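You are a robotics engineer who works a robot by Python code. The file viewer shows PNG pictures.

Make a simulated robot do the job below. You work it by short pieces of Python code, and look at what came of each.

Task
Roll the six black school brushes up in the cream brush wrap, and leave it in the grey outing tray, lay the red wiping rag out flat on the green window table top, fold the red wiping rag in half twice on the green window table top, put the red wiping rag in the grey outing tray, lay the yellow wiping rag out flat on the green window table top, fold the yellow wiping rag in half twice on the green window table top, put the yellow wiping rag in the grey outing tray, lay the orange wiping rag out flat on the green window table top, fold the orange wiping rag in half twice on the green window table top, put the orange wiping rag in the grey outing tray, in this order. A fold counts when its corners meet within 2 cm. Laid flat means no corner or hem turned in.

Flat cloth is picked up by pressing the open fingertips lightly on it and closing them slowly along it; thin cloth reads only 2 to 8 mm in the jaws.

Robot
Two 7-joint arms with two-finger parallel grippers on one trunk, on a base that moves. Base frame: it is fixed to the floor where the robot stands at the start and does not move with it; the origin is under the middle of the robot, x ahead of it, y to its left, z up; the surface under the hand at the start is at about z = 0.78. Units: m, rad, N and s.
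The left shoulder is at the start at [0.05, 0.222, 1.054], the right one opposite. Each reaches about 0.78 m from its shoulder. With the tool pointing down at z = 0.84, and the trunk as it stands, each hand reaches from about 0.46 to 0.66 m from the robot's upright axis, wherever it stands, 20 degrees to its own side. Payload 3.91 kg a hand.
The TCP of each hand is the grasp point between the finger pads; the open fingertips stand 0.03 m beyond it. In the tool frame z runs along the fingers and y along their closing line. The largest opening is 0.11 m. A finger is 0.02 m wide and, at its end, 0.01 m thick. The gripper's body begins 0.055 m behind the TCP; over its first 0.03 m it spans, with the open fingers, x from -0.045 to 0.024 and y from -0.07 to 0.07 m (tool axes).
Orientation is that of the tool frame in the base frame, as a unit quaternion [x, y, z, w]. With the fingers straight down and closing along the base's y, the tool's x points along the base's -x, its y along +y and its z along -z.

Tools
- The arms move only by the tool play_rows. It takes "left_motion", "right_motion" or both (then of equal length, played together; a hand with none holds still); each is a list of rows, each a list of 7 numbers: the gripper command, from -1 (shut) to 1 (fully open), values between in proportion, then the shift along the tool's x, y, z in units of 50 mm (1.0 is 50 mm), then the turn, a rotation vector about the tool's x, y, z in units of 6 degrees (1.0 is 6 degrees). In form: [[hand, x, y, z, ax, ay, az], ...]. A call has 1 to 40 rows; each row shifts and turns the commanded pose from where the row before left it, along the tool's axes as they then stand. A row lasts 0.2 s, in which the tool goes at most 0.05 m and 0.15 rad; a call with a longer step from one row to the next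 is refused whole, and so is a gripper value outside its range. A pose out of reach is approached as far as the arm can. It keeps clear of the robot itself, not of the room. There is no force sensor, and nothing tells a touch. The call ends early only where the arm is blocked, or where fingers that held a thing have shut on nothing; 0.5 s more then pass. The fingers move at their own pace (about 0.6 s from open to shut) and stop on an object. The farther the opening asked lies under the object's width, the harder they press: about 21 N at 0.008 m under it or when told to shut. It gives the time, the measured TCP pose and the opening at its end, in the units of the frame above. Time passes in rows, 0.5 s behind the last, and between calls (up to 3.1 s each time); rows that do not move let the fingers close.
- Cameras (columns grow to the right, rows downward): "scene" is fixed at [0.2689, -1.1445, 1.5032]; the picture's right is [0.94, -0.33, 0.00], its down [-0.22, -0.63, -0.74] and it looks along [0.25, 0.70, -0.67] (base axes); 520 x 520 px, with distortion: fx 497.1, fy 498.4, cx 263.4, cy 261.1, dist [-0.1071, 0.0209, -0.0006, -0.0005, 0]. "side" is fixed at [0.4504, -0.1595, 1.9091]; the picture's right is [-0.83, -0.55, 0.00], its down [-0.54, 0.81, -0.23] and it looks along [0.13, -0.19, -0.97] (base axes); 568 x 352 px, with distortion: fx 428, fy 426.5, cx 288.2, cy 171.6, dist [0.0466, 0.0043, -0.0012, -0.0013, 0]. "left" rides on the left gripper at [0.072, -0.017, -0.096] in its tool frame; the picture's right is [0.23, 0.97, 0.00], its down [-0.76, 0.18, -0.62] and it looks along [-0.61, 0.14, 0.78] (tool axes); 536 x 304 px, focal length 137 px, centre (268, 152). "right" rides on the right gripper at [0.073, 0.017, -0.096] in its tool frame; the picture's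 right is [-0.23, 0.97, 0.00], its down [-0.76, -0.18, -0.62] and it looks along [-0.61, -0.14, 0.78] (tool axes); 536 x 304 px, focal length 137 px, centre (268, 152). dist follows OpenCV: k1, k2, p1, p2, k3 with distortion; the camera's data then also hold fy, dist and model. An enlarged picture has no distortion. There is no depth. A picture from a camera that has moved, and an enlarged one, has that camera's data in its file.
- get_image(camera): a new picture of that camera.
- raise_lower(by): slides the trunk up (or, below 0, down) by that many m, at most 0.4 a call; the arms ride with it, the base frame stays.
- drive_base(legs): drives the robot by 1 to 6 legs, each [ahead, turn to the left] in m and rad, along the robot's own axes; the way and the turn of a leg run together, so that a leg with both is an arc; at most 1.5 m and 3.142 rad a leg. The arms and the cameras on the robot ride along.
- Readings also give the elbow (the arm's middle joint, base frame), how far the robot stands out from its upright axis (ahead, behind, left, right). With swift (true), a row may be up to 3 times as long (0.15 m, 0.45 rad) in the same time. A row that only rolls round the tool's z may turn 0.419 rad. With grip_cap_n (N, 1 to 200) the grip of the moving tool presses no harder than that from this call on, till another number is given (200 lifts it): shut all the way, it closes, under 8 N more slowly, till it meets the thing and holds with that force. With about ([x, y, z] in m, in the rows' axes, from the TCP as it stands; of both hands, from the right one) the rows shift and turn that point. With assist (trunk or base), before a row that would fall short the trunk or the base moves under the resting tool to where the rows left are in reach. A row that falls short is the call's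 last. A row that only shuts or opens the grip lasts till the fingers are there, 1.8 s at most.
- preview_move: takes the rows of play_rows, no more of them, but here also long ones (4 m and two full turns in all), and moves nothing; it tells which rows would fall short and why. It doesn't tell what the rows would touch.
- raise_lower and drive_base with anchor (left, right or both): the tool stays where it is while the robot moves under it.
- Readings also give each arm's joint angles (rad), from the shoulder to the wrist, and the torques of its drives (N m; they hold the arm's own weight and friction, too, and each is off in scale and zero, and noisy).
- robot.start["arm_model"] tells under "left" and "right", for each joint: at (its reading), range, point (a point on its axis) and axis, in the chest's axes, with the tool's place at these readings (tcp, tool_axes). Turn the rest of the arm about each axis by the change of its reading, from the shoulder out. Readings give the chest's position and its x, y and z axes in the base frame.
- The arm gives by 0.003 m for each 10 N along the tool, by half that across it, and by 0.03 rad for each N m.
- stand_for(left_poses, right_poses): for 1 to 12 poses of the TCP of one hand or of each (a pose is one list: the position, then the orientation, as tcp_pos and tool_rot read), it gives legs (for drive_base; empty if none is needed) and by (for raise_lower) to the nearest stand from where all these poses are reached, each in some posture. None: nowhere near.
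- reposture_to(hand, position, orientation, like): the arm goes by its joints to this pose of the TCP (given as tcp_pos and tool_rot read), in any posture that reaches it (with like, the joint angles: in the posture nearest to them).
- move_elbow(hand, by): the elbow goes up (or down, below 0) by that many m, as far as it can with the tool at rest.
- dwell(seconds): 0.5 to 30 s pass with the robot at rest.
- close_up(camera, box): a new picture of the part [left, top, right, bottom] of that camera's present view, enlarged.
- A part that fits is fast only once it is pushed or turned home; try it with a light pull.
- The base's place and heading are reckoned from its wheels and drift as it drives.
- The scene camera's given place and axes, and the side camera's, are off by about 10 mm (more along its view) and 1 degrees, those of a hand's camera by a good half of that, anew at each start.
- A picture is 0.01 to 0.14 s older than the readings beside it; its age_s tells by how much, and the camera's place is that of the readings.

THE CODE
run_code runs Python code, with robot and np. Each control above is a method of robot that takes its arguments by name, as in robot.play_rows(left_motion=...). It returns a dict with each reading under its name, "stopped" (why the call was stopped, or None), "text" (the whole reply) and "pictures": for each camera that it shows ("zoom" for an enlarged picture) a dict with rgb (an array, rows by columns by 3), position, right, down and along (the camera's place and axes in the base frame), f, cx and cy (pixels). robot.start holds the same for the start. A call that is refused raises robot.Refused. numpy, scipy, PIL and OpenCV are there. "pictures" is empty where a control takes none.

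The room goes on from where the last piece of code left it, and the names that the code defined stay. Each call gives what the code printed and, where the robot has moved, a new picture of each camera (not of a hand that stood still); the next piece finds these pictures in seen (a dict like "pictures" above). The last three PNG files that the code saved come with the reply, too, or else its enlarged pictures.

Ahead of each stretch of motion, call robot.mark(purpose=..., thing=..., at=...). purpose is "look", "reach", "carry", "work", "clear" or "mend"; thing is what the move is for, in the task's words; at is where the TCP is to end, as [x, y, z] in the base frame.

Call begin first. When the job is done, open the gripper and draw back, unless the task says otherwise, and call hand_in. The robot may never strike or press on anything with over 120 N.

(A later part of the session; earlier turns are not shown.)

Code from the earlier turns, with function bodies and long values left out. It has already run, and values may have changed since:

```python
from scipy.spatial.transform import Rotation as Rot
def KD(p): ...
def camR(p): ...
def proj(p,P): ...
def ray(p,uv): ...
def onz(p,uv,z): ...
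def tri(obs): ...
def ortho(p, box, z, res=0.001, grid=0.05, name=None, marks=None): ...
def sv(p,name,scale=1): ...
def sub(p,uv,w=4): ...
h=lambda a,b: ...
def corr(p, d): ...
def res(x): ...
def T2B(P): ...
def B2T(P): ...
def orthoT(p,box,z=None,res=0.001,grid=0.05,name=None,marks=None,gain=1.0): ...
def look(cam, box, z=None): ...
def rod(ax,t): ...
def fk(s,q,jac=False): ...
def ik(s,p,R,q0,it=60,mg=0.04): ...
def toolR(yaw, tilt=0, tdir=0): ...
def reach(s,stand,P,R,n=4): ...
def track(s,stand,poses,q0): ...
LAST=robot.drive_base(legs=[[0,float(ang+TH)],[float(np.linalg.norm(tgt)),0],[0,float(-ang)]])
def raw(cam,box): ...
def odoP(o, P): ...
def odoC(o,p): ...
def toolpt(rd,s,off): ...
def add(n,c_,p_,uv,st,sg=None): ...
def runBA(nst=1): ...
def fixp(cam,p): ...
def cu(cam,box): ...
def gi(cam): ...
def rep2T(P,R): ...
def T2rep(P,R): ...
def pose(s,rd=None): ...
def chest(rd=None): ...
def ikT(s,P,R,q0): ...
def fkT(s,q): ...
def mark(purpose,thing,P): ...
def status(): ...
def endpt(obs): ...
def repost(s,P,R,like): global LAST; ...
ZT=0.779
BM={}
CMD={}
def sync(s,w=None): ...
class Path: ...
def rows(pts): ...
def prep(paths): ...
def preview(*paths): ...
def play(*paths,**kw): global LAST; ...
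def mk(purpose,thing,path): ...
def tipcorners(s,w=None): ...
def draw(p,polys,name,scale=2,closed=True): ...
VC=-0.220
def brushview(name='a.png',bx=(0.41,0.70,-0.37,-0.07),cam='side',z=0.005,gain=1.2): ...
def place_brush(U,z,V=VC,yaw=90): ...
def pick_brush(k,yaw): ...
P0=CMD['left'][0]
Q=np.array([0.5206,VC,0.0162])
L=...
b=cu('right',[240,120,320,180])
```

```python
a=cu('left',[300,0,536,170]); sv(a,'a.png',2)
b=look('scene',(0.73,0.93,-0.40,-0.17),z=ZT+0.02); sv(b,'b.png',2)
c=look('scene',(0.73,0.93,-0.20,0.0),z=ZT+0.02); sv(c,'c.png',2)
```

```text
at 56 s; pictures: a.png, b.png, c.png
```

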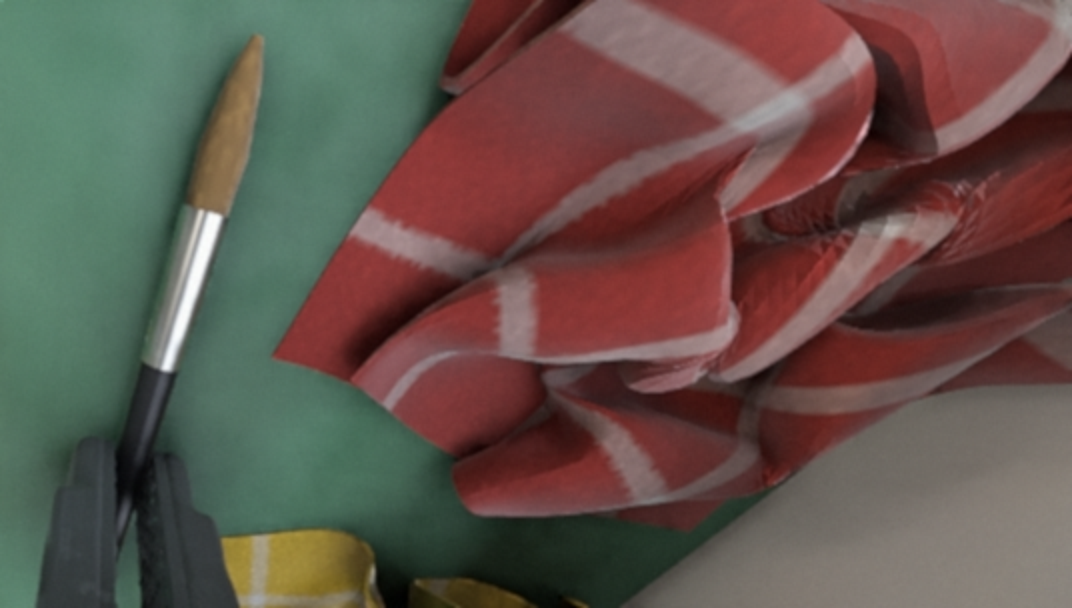

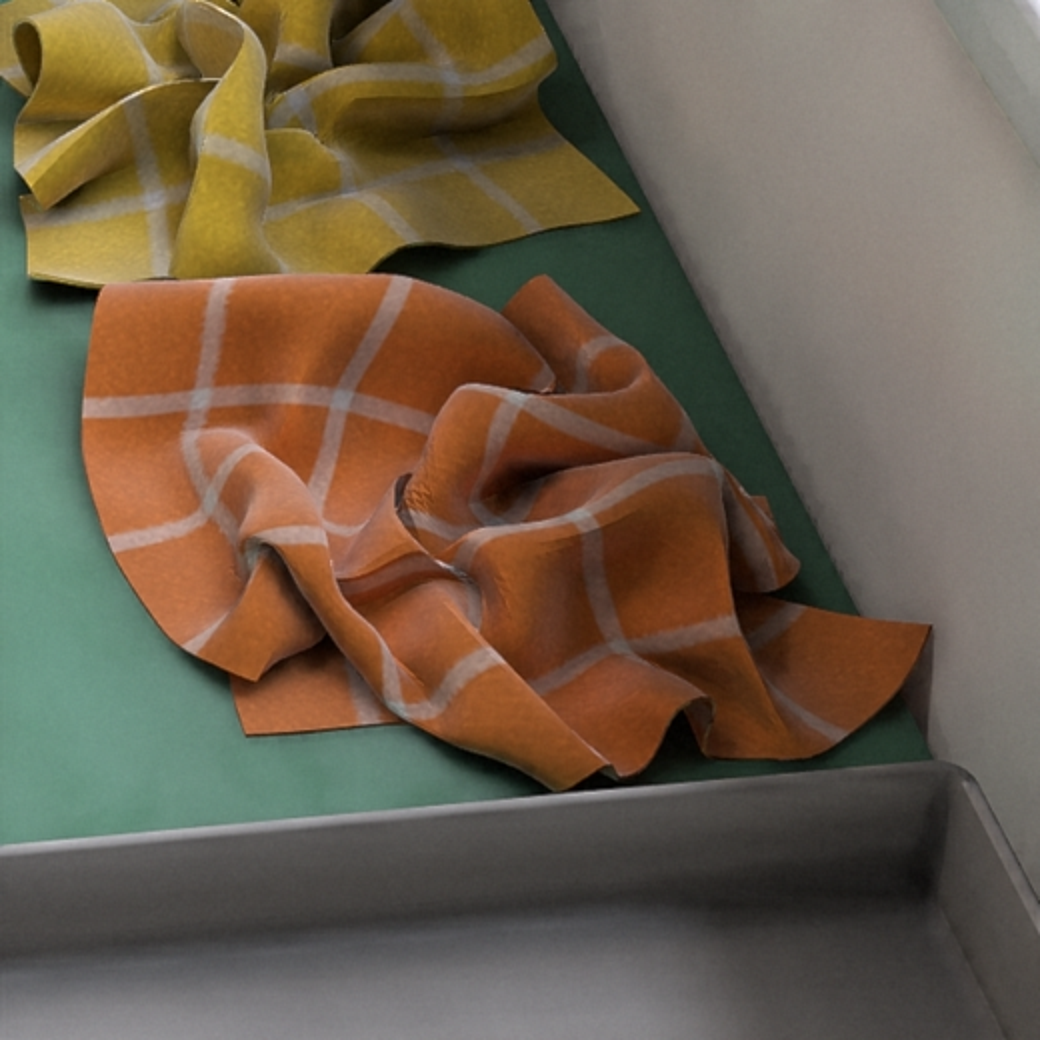

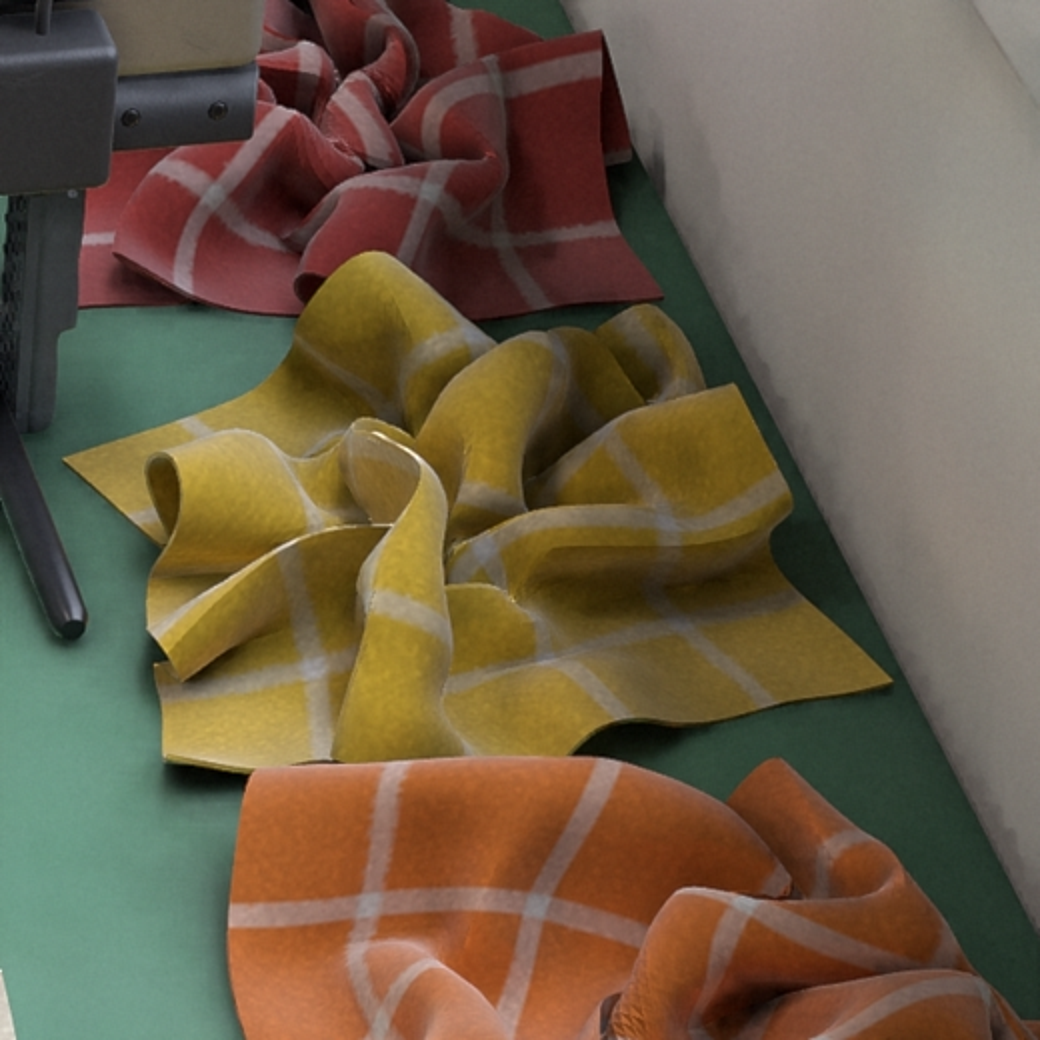

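```python
place_brush(0.5172,0.0202,V=VC+0.001)
VL,VR=VC+0.066,VC-0.066
P0=CMD['left'][0]; Q=np.array([0.4535,VL,0.008])
L=Path('left').to(Q,toolR(90),0.04,via=[P0+[0,0.01,0.05],Q+[0,0,0.07]],n=9,wt=(0.3,0.8))
P0=CMD['right'][0]; Q=np.array([0.4535,VR,0.008])
Rr=Path('right').wait(2).to(Q,toolR(-90),0.04,via=[Q+[0,0,0.06]],n=7)
mk('reach','cream brush wrap',L); play(L,Rr)
brushview(); b=cu('right',[100,0,400,190]); sv(b,'b.png',1.5); c=cu('left',[136,0,436,190]); sv(c,'c.png',1.5)
```

```text
left tip [ 0.518  -0.2201  0.0193] err mm [ 0.8 -1.1 -0.9] rot err [0.1 0.2 0.2] w 0.0136 q [ 1.5   0.23 -1.62  1.79  1.49 -1.53 -0.01] tq [11.54, -0.37, 5.8, 0.33, -0.15, -0.03, -0.13]
left tip [ 0.4538 -0.1531  0.0082] err mm [0.3 0.9 0.2] rot err [0. 0. 0.] w 0.0387 q [ 1.49  0.47 -1.66  2.18  1.43 -1.51  0.14] tq [10.07, -0.15, 5.27, 0.35, -0.07, -0.03, -0.2]
right tip [ 0.4528 -0.2865  0.0075] err mm [-0.7 -0.5 -0.5] rot err [-0.   0.2  0.1] w 0.04 q [ 1.5   0.58 -1.69  2.25  1.43 -1.49  0.11] tq [10.76, 0.66, 5.51, 1.25, -0.08, -0.03, 0.03]
at 62 s; pictures: scene, right, left, side, a.png, b.png, c.png
```

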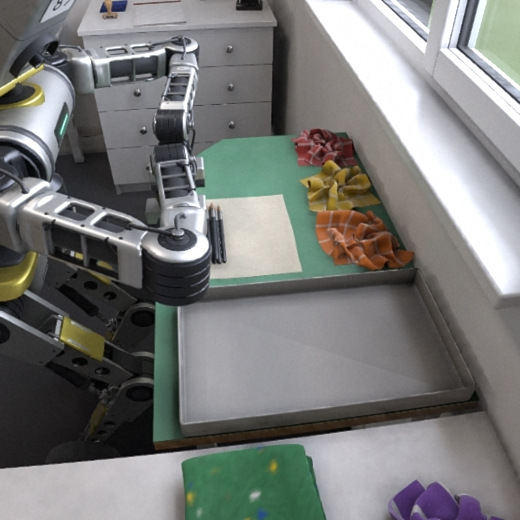

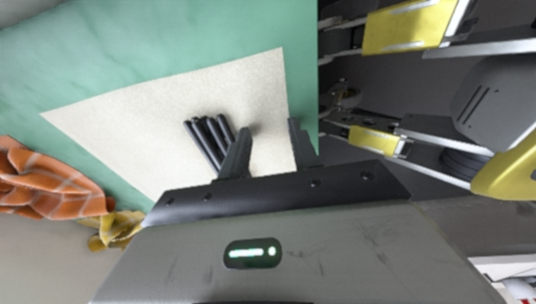

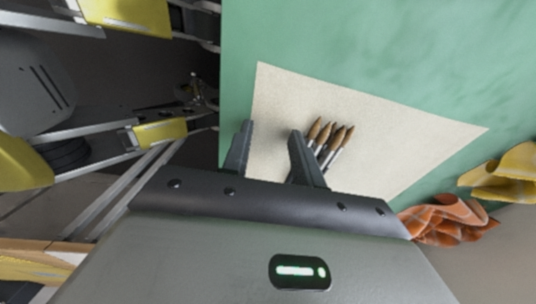

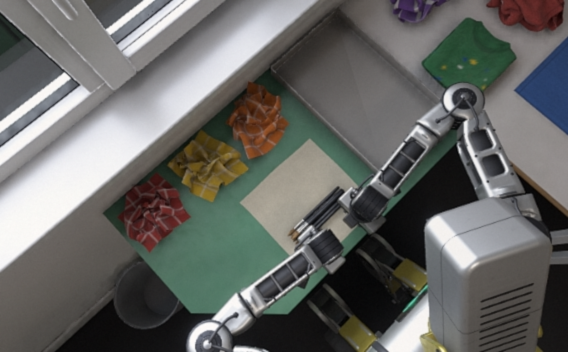

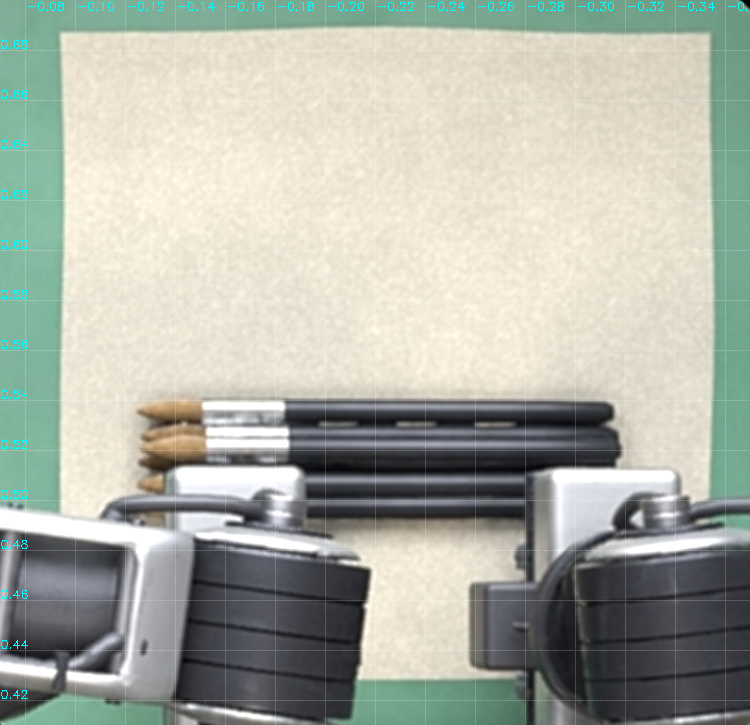

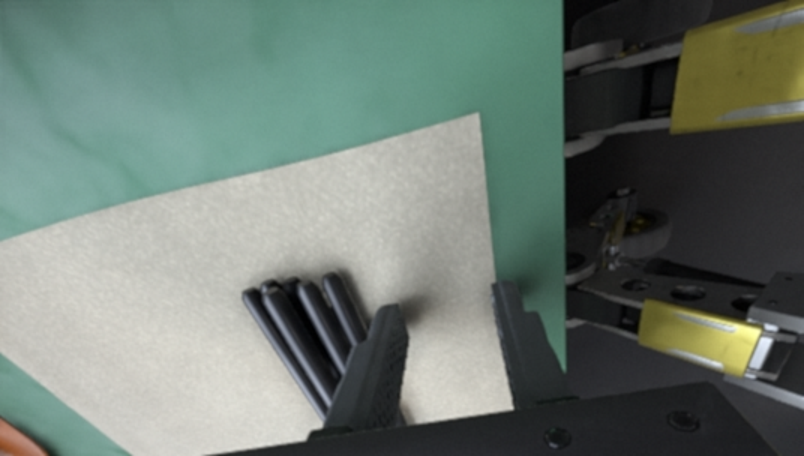

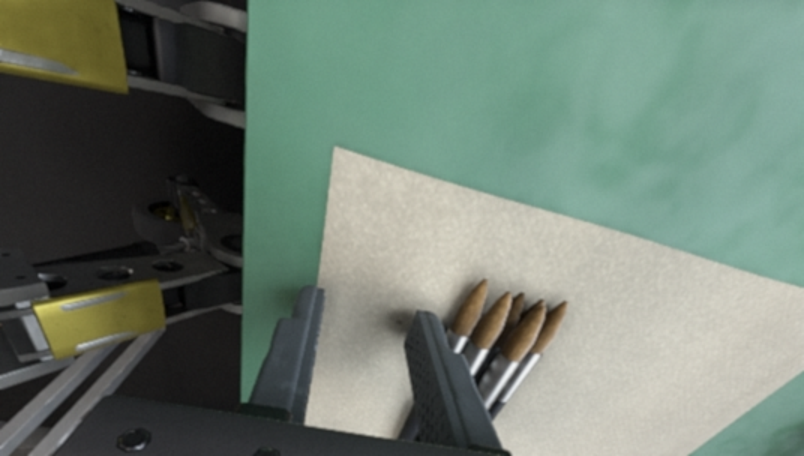

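```python
L=Path('left').to([0.4535,VL,-0.0005],n=3).wait(1); Rr=Path('right').to([0.4535,VR,-0.0005],n=3).wait(1)
play(L,Rr)
b=cu('right',[200,80,340,170]); sv(b,'b.png',1.5); c=cu('left',[196,80,336,170]); sv(c,'c.png',1.5)
```

```text
left tip [ 0.4536 -0.155   0.0021] err mm [ 0.1 -1.   2.6] rot err [ 0.  -0.2  0. ] w 0.0387 q [ 1.47  0.46 -1.68  2.17  1.41 -1.5   0.14] tq [8.21, -0.4, 3.89, 0.47, -0.13, 0.23, -0.15]
right tip [ 0.4542 -0.2857  0.0022] err mm [0.7 0.3 2.7] rot err [ 0.  -0.2 -0. ] w 0.04 q [ 1.49  0.58 -1.7   2.24  1.41 -1.48  0.11] tq [9.01, 0.58, 4.36, 0.74, -0.07, 0.07, 0.03]
at 63 s; pictures: scene, right, left, side, b.png, c.png
```

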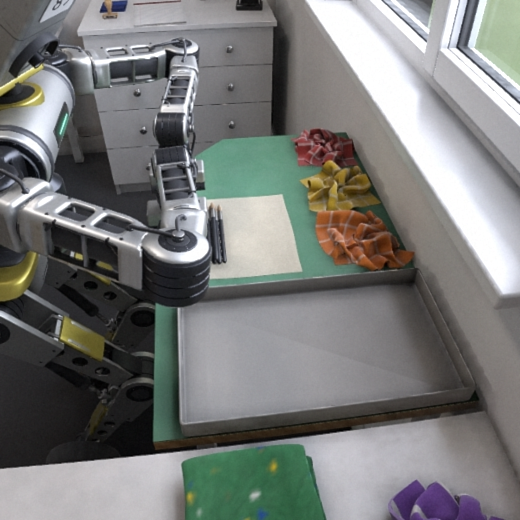

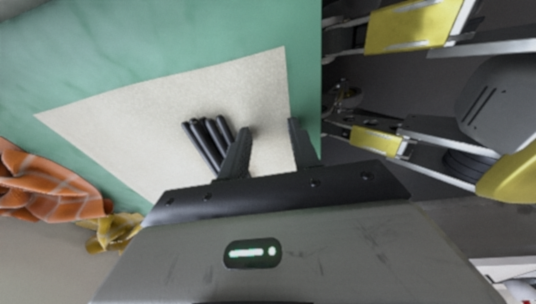

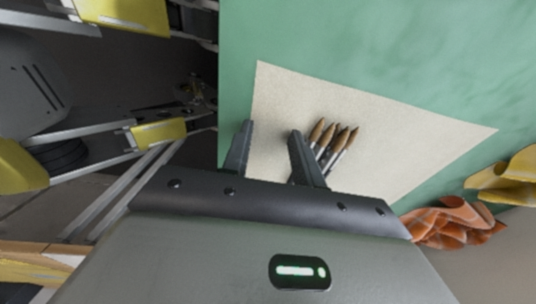

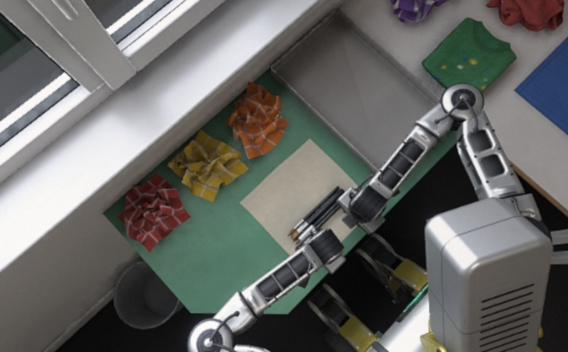

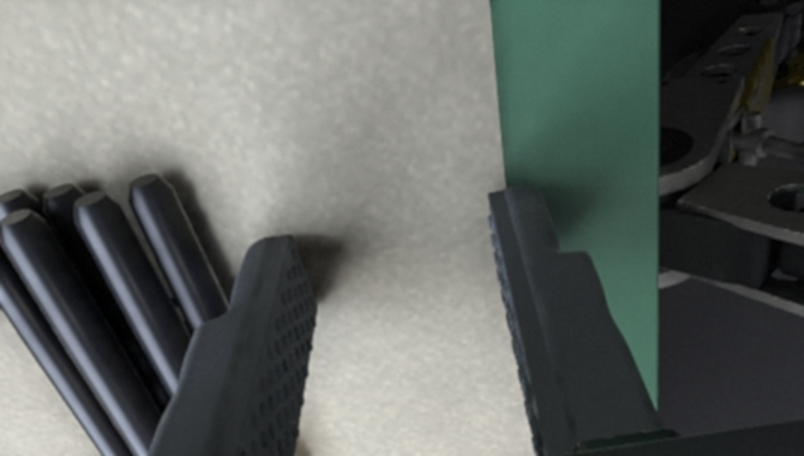

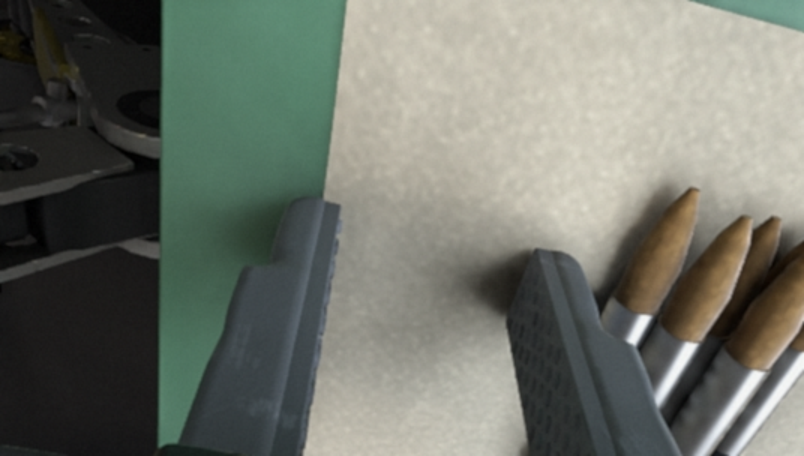

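```python
def pinch_rows(p,w1,steps,keep=0):
    # close to w1; keep=+1/-1 keeps the finger on the tool's +y/-y side where it is
    P,R,w0=p.end
    for k in range(1,steps+1):
        w=w0+(w1-w0)*k/steps; p.add(P+keep*R[:,1]*(w0-w)/2,R,w)
    return p
def side_of(s,d): return int(np.sign(CMD[s][1][:,1]@np.array(d)))
L=pinch_rows(Path('left'),0.025,3,side_of('left',[1,0,0])); Rr=pinch_rows(Path('right'),0.025,3,side_of('right',[1,0,0]))
mk('work','cream brush wrap',L); play(L,Rr,grip_cap_n=200)
def hv(boxr=(150,40,390,180),boxl=(146,40,386,180),sc=1.5):
    b=cu('right',boxr); sv(b,'b.png',sc); c=cu('left',boxl); sv(c,'c.png',sc); return c,b
hv();
```

```text
left tip [ 0.46   -0.1549  0.0021] err mm [-1.2  0.1 -0. ] rot err [-0.2  0.3 -0.3] w 0.0242 q [ 1.47  0.46 -1.67  2.14  1.42 -1.5   0.11] tq [8.99, 1.0, 4.24, -0.05, -0.4, -0.04, -0.15]
right tip [ 0.4611 -0.2857  0.0022] err mm [-0.6 -0.   0. ] rot err [0.1 0.1 0. ] w 0.0242 q [ 1.49  0.58 -1.69  2.21  1.42 -1.48  0.08] tq [9.86, 0.07, 4.44, 0.4, -0.27, -0.06, 0.03]
at 64 s; pictures: scene, right, left, side, b.png, c.png
```

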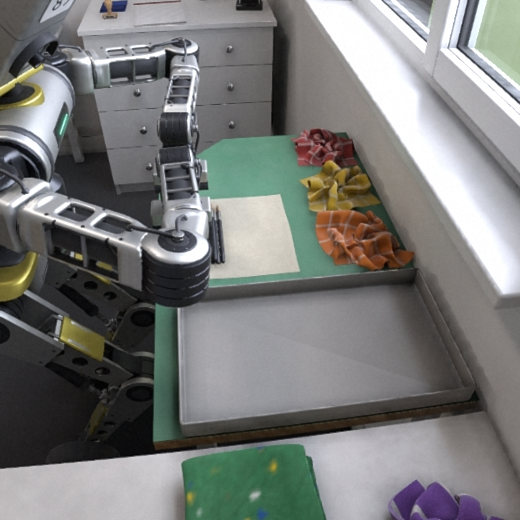

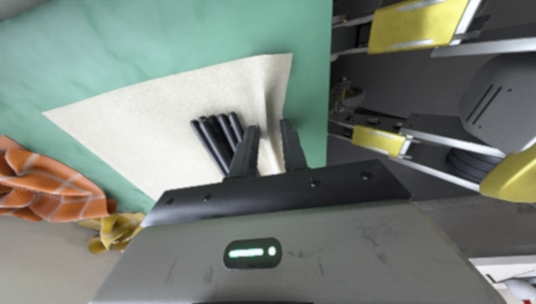

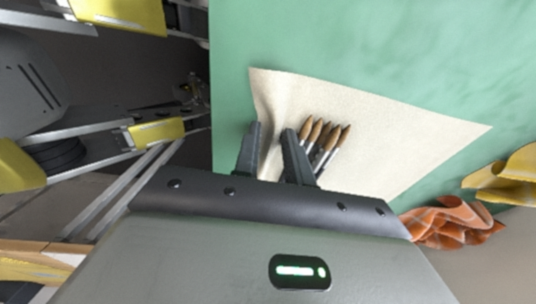

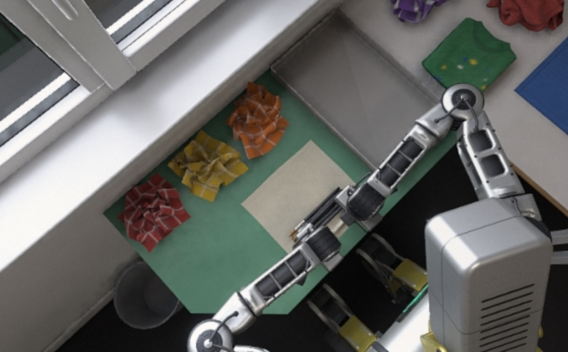

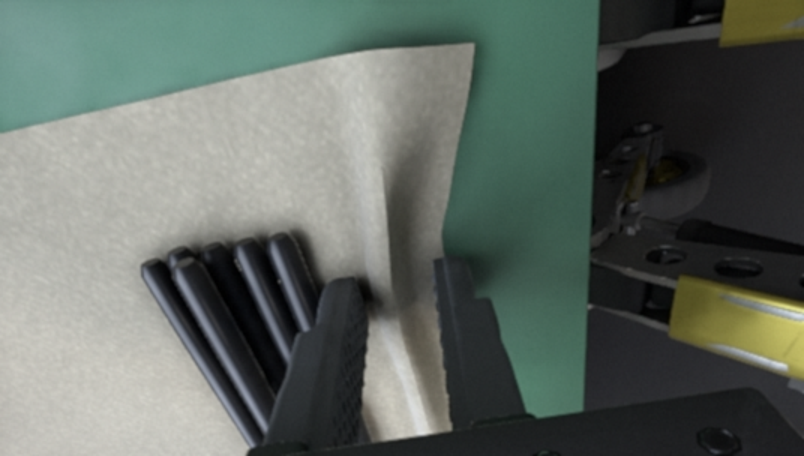

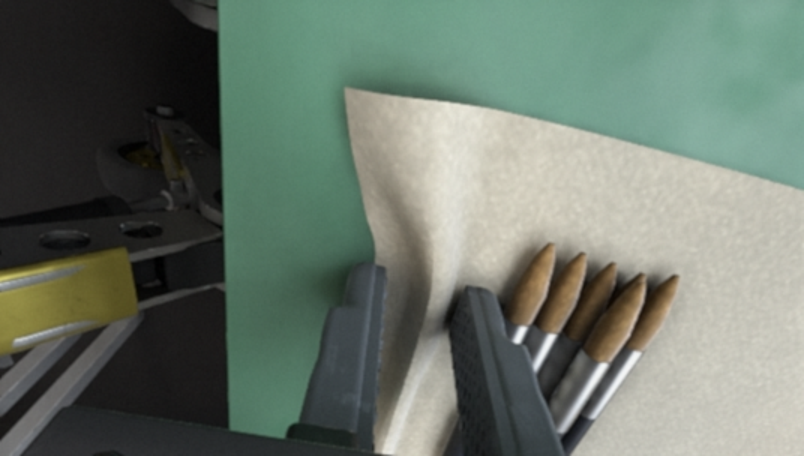

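```python
def play(*paths,**kw):
    global LAST
    n=prep(paths)
    for i in range(0,n,40):
        LAST=robot.play_rows(**{p.s+'_motion':rows(p.pts[i:i+41]) for p in paths},**kw)
        for p in paths:
            CMD[p.s]=p.pts[min(i+40,n)]
            P,R=pose(p.s); e=P+0.03*R[:,2]-[0,0,ZT]-CMD[p.s][0]
            print(p.s,'tip',(P+0.03*R[:,2]-[0,0,ZT]).round(4),'err mm',(e*1000).round(1),'rot err',np.degrees(Rot.from_matrix(R@CMD[p.s][1].T).as_rotvec()).round(1),'w',LAST[p.s+'_grip_width'],'q',np.round(LAST[p.s+'_joint angles'],2),'tq',LAST[p.s+'_joint torques'][:4])
        if LAST['stopped']:
            print('STOPPED',LAST['stopped'],LAST['text'])
            for p in paths: sync(p.s)
            return False
    return True
CMD['left']=(np.array([0.461,VL,-0.0005]),CMD['left'][1],0.025); CMD['right']=(np.array([0.461,VR,-0.0005]),CMD['right'][1],0.025)
ps=[]
for s in('left','right'):
    p=pinch_rows(Path(s),0.0125,2,side_of(s,[1,0,0])); p.grip(0).wait(1).to(d=[0.006,0,0.035],n=4); ps.append(p)
play(*ps); hv();
```

```text
left tip [ 0.4728 -0.1545  0.0352] err mm [-0.4 -0.5  0.7] rot err [0.2 0.  0.3] w 0.0022 q [ 1.53  0.47 -1.6   2.12  1.52 -1.55  0.07] tq [10.47, 0.53, 5.25, 0.38]
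right tip [ 0.4732 -0.286   0.035 ] err mm [-0.1  0.   0.5] rot err [ 0.1 -0.5 -0.2] w 0.0022 q [ 1.55  0.59 -1.62  2.2   1.51 -1.53  0.05] tq [11.04, -0.13, 5.92, 0.45]
at 73 s; pictures: scene, right, left, side, b.png, c.png
```

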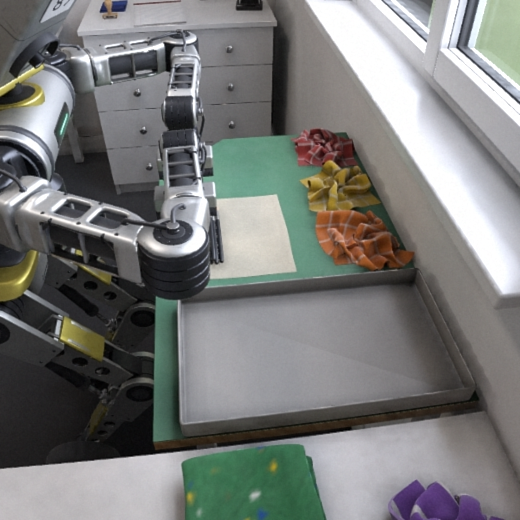

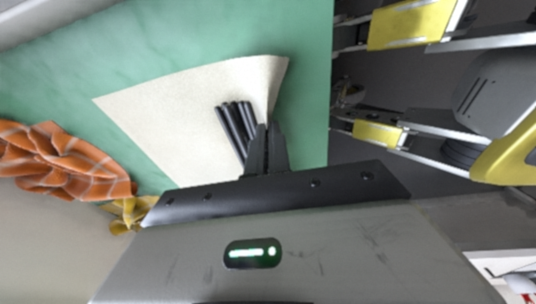

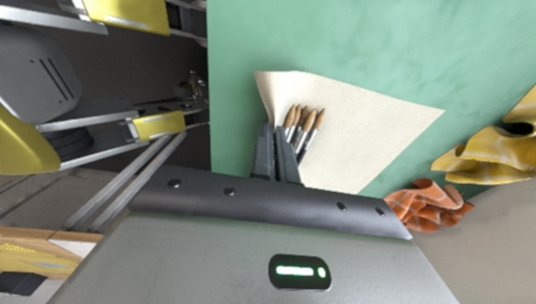

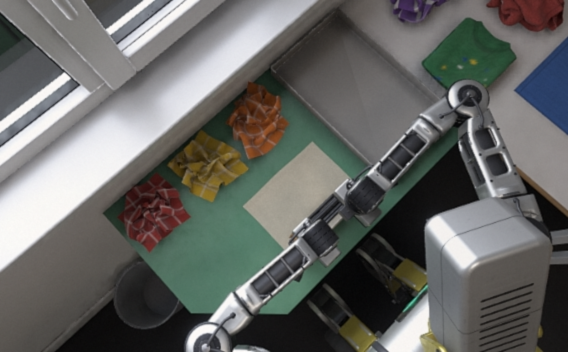

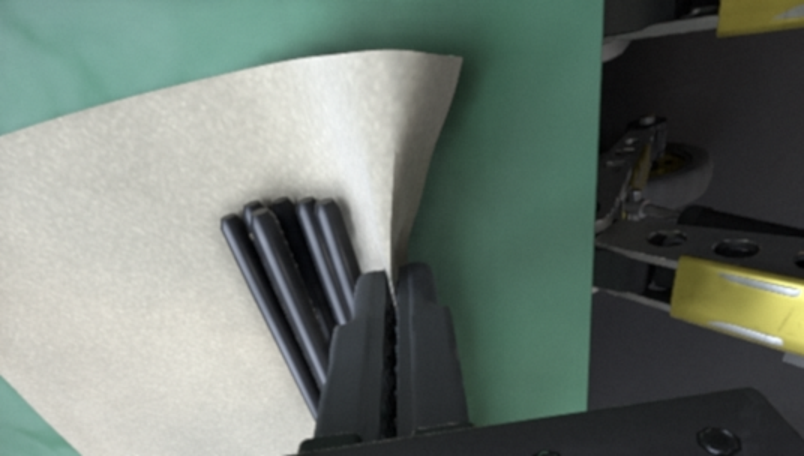

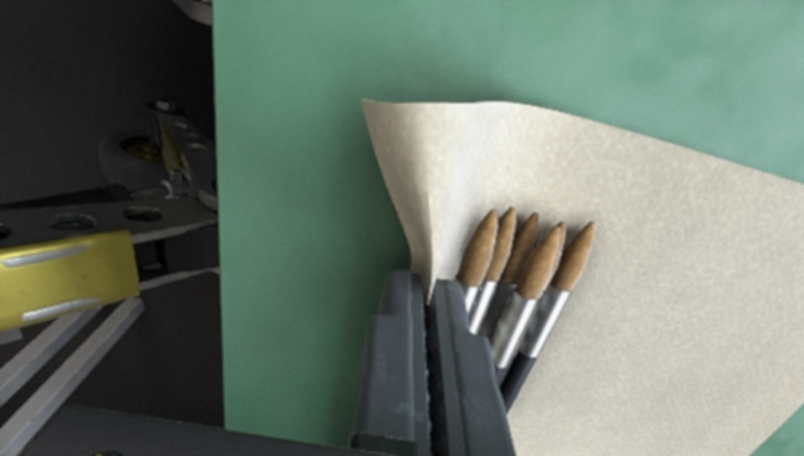

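```python
p=brushview(bx=(0.40,0.70,-0.38,-0.06))
b=cu('right',[230,80,310,150]); sv(b,'b.png',1.5); c=cu('left',[226,80,306,150]); sv(c,'c.png',1.5)
```

```text
at 77 s; pictures: a.png, b.png, c.png
```

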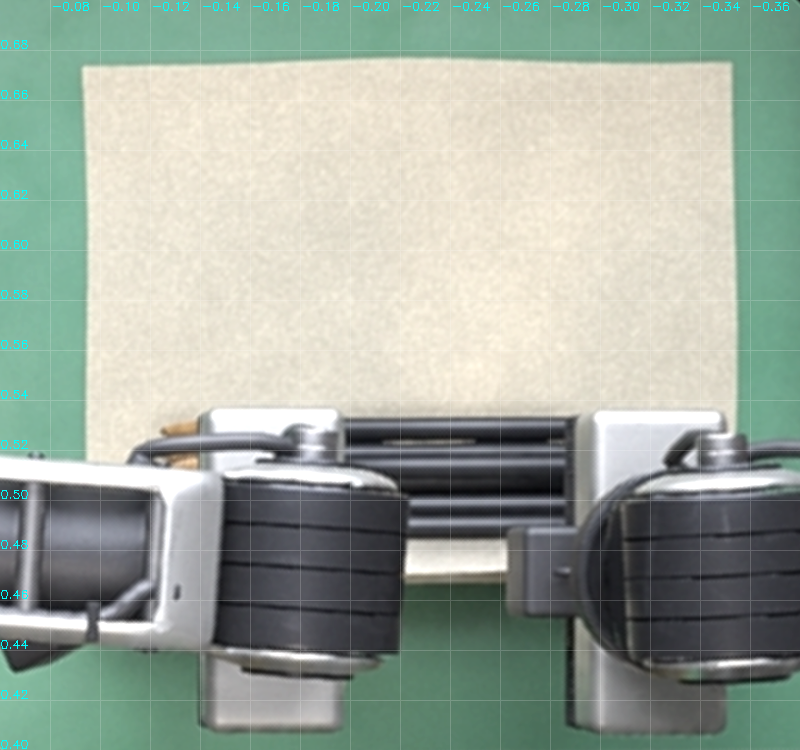

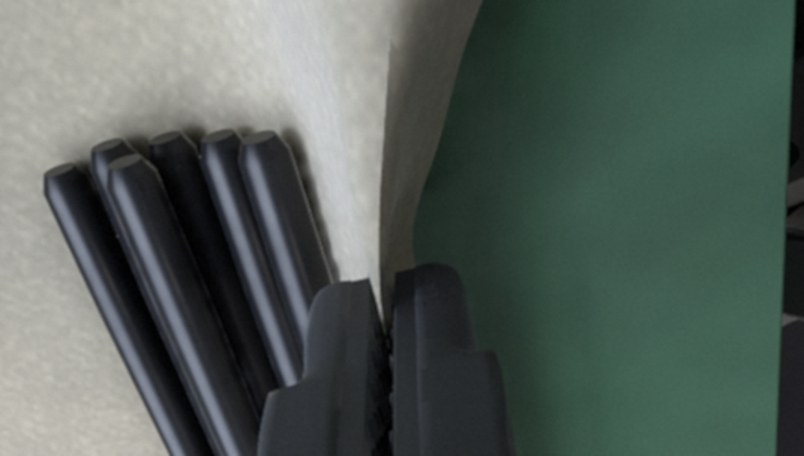

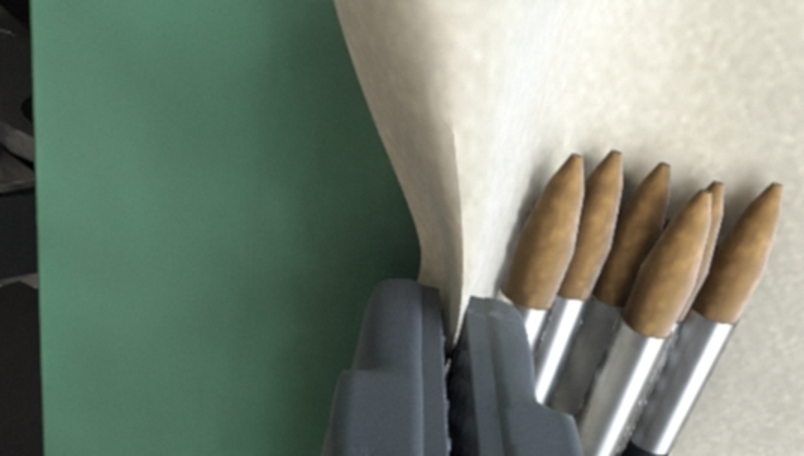

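```python
YAW={'left':90,'right':-90}; VV={'left':VL,'right':VR}
def Rl(s,t): return toolR(YAW[s],t,0)     # t>0: fingers point ahead, t<0: back toward the robot
ps=[Path(s).to([0.527,VV[s],0.028],Rl(s,-15),via=[[0.50,VV[s],0.044]],n=7) for s in YAW]
mk('work','cream brush wrap',ps[0]); play(*ps); hv(); p=brushview(bx=(0.40,0.70,-0.38,-0.06))
```

```text
left tip [ 0.5266 -0.1547  0.0291] err mm [-0.4 -0.7  1.1] rot err [-0.1 -0.3  0.2] w 0.0022 q [ 1.49  0.4  -1.58  1.69  1.74 -1.61 -0.29] tq [11.47, -0.08, 5.51, 0.19]
right tip [ 0.5272 -0.2857  0.0288] err mm [0.2 0.3 0.8] rot err [ 0.1 -0.3 -0.1] w 0.0022 q [ 1.5   0.51 -1.59  1.76  1.74 -1.61 -0.31] tq [12.91, 0.67, 6.29, 1.28]
at 80 s; pictures: scene, right, left, side, b.png, c.png, a.png
```

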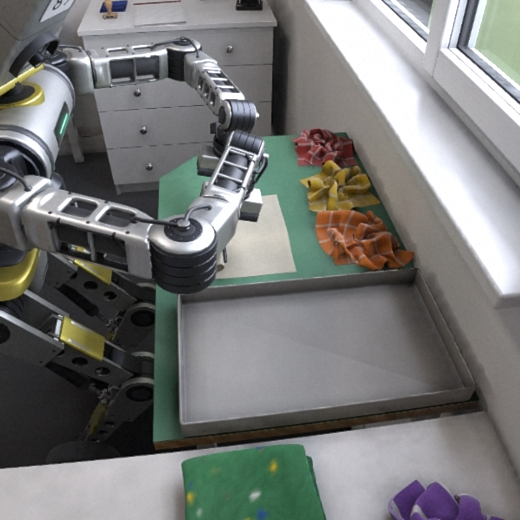

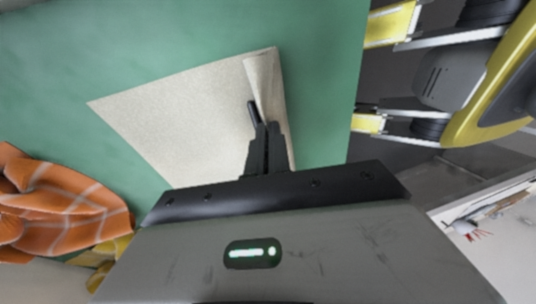

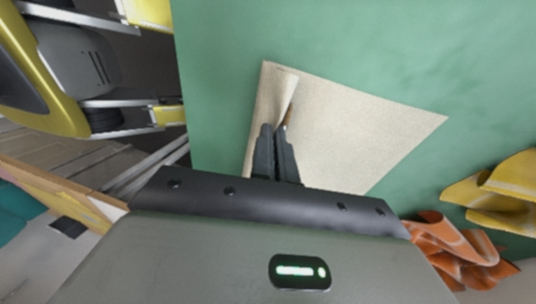

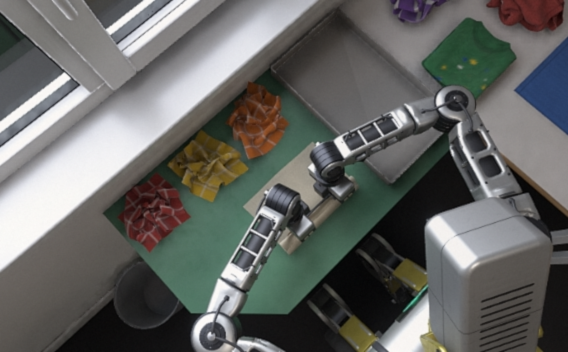

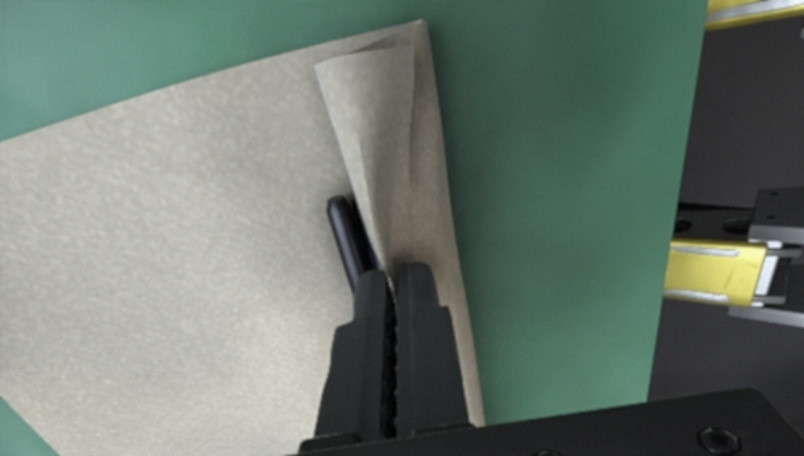

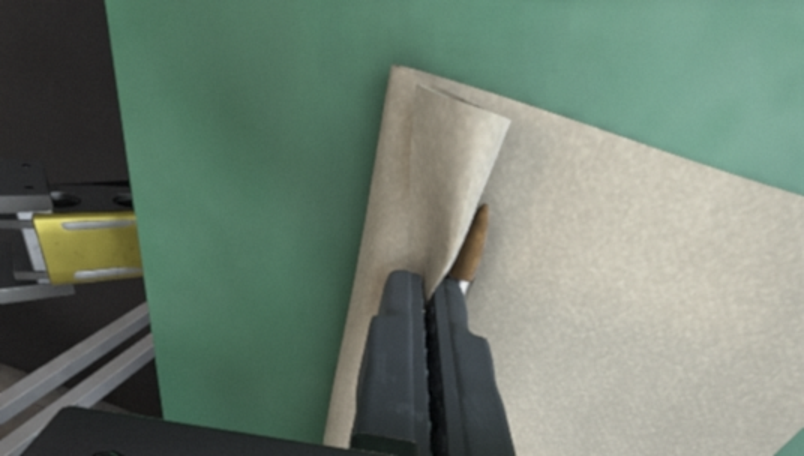

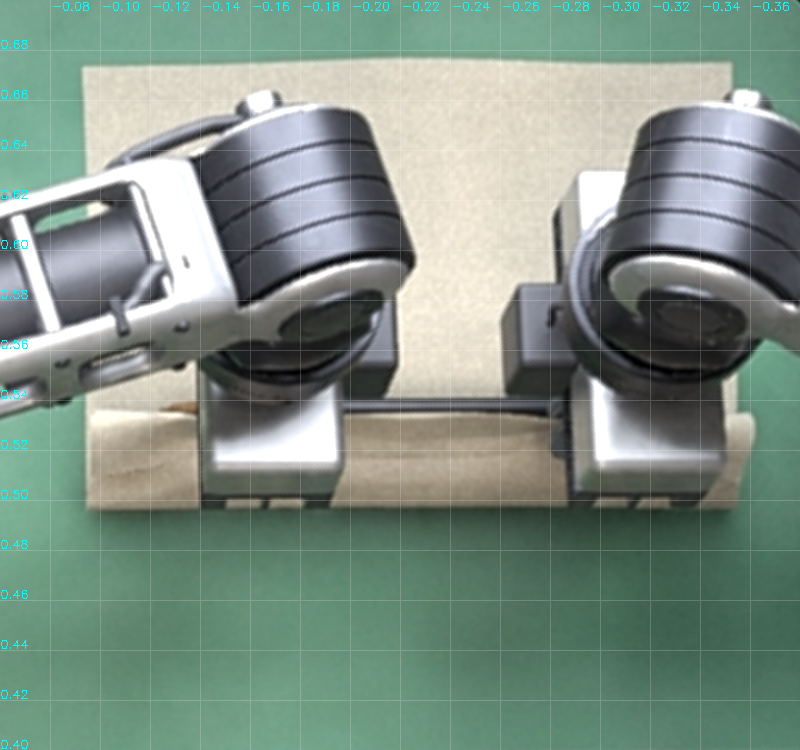

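```python
ps=[]
for s in YAW:
    p=Path(s); P,R,_=p.end; k=side_of(s,[-1,0,0])
    for w,t in((0.016,-13),(0.03,-9),(0.045,-5)):
        R2=Rl(s,t); near=np.array([0.529,VV[s],0.028]); p.add(near-k*R2[:,1]*w/2,R2,w)
    p.wait(1); ps.append(p)
play(*ps); hv(); p=brushview(bx=(0.40,0.70,-0.38,-0.06))
```

```text
left tip [ 0.5516 -0.1548  0.027 ] err mm [ 0.2 -0.8  1. ] rot err [ 0.3 -0.2  0.4] w 0.0453 q [ 1.52  0.41 -1.6   1.74  1.59 -1.56 -0.24] tq [12.21, -0.39, 5.75, -0.04]
right tip [ 0.552  -0.2861  0.0269] err mm [ 0.6 -0.1  0.9] rot err [-0.  -0.3  0. ] w 0.0453 q [ 1.52  0.52 -1.6   1.82  1.59 -1.55 -0.27] tq [13.06, 0.58, 6.53, 0.89]
at 81 s; pictures: scene, right, left, side, b.png, c.png, a.png
```

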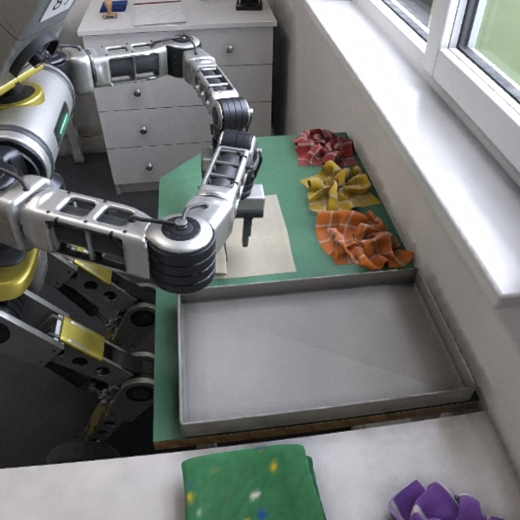

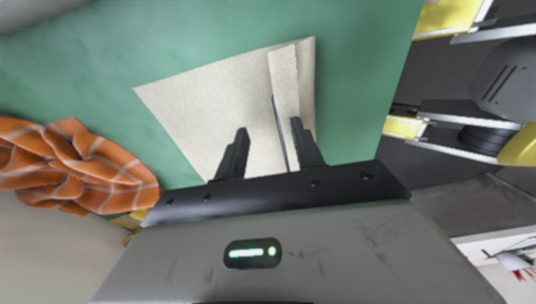

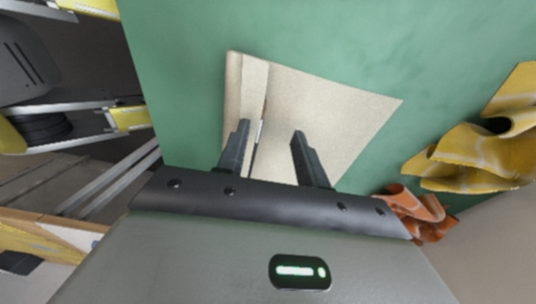

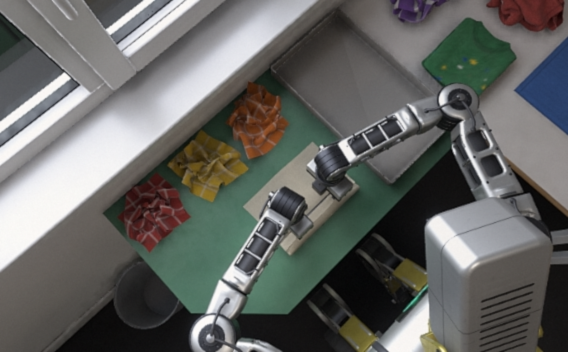

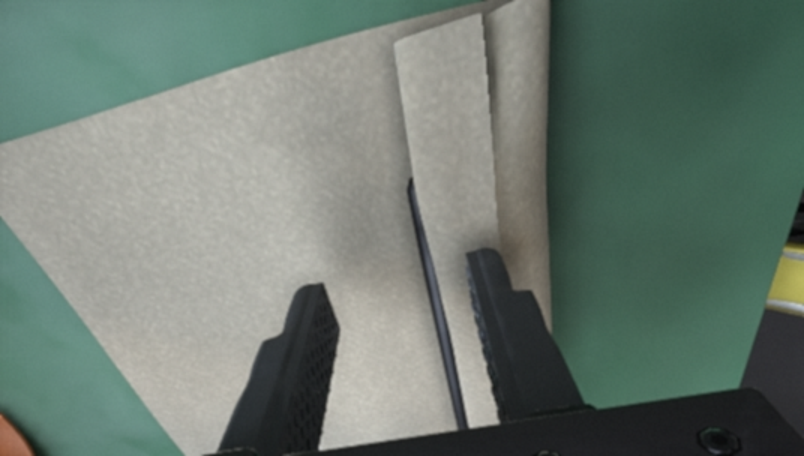

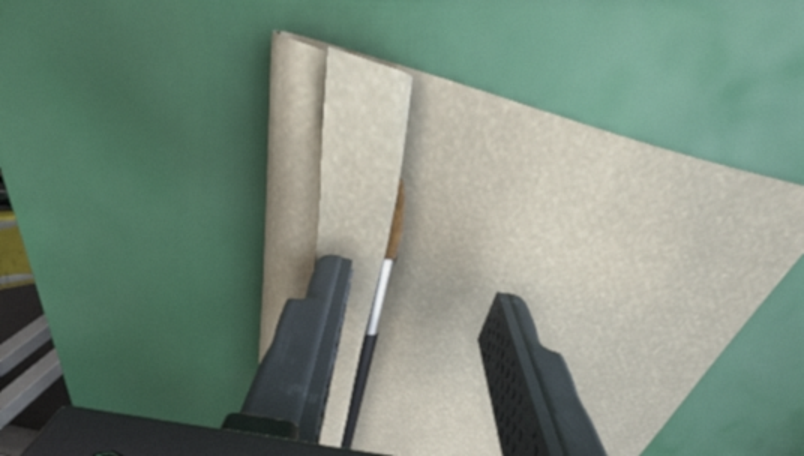

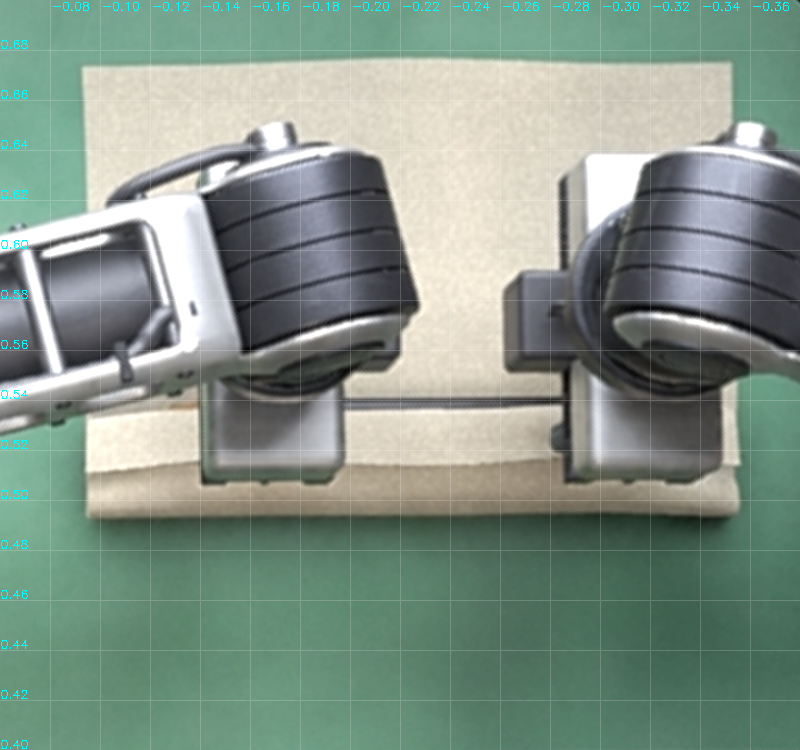

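```python
a=look('side',(0.48,0.56,-0.37,-0.07),z=ZT+0.02); sv(a,'a.png',2)
b=cu('right',[245,25,335,135]); sv(b,'b.png',2); c=cu('left',[205,35,295,145]); sv(c,'c.png',2)
```

```text
at 81 s; pictures: a.png, b.png, c.png
```

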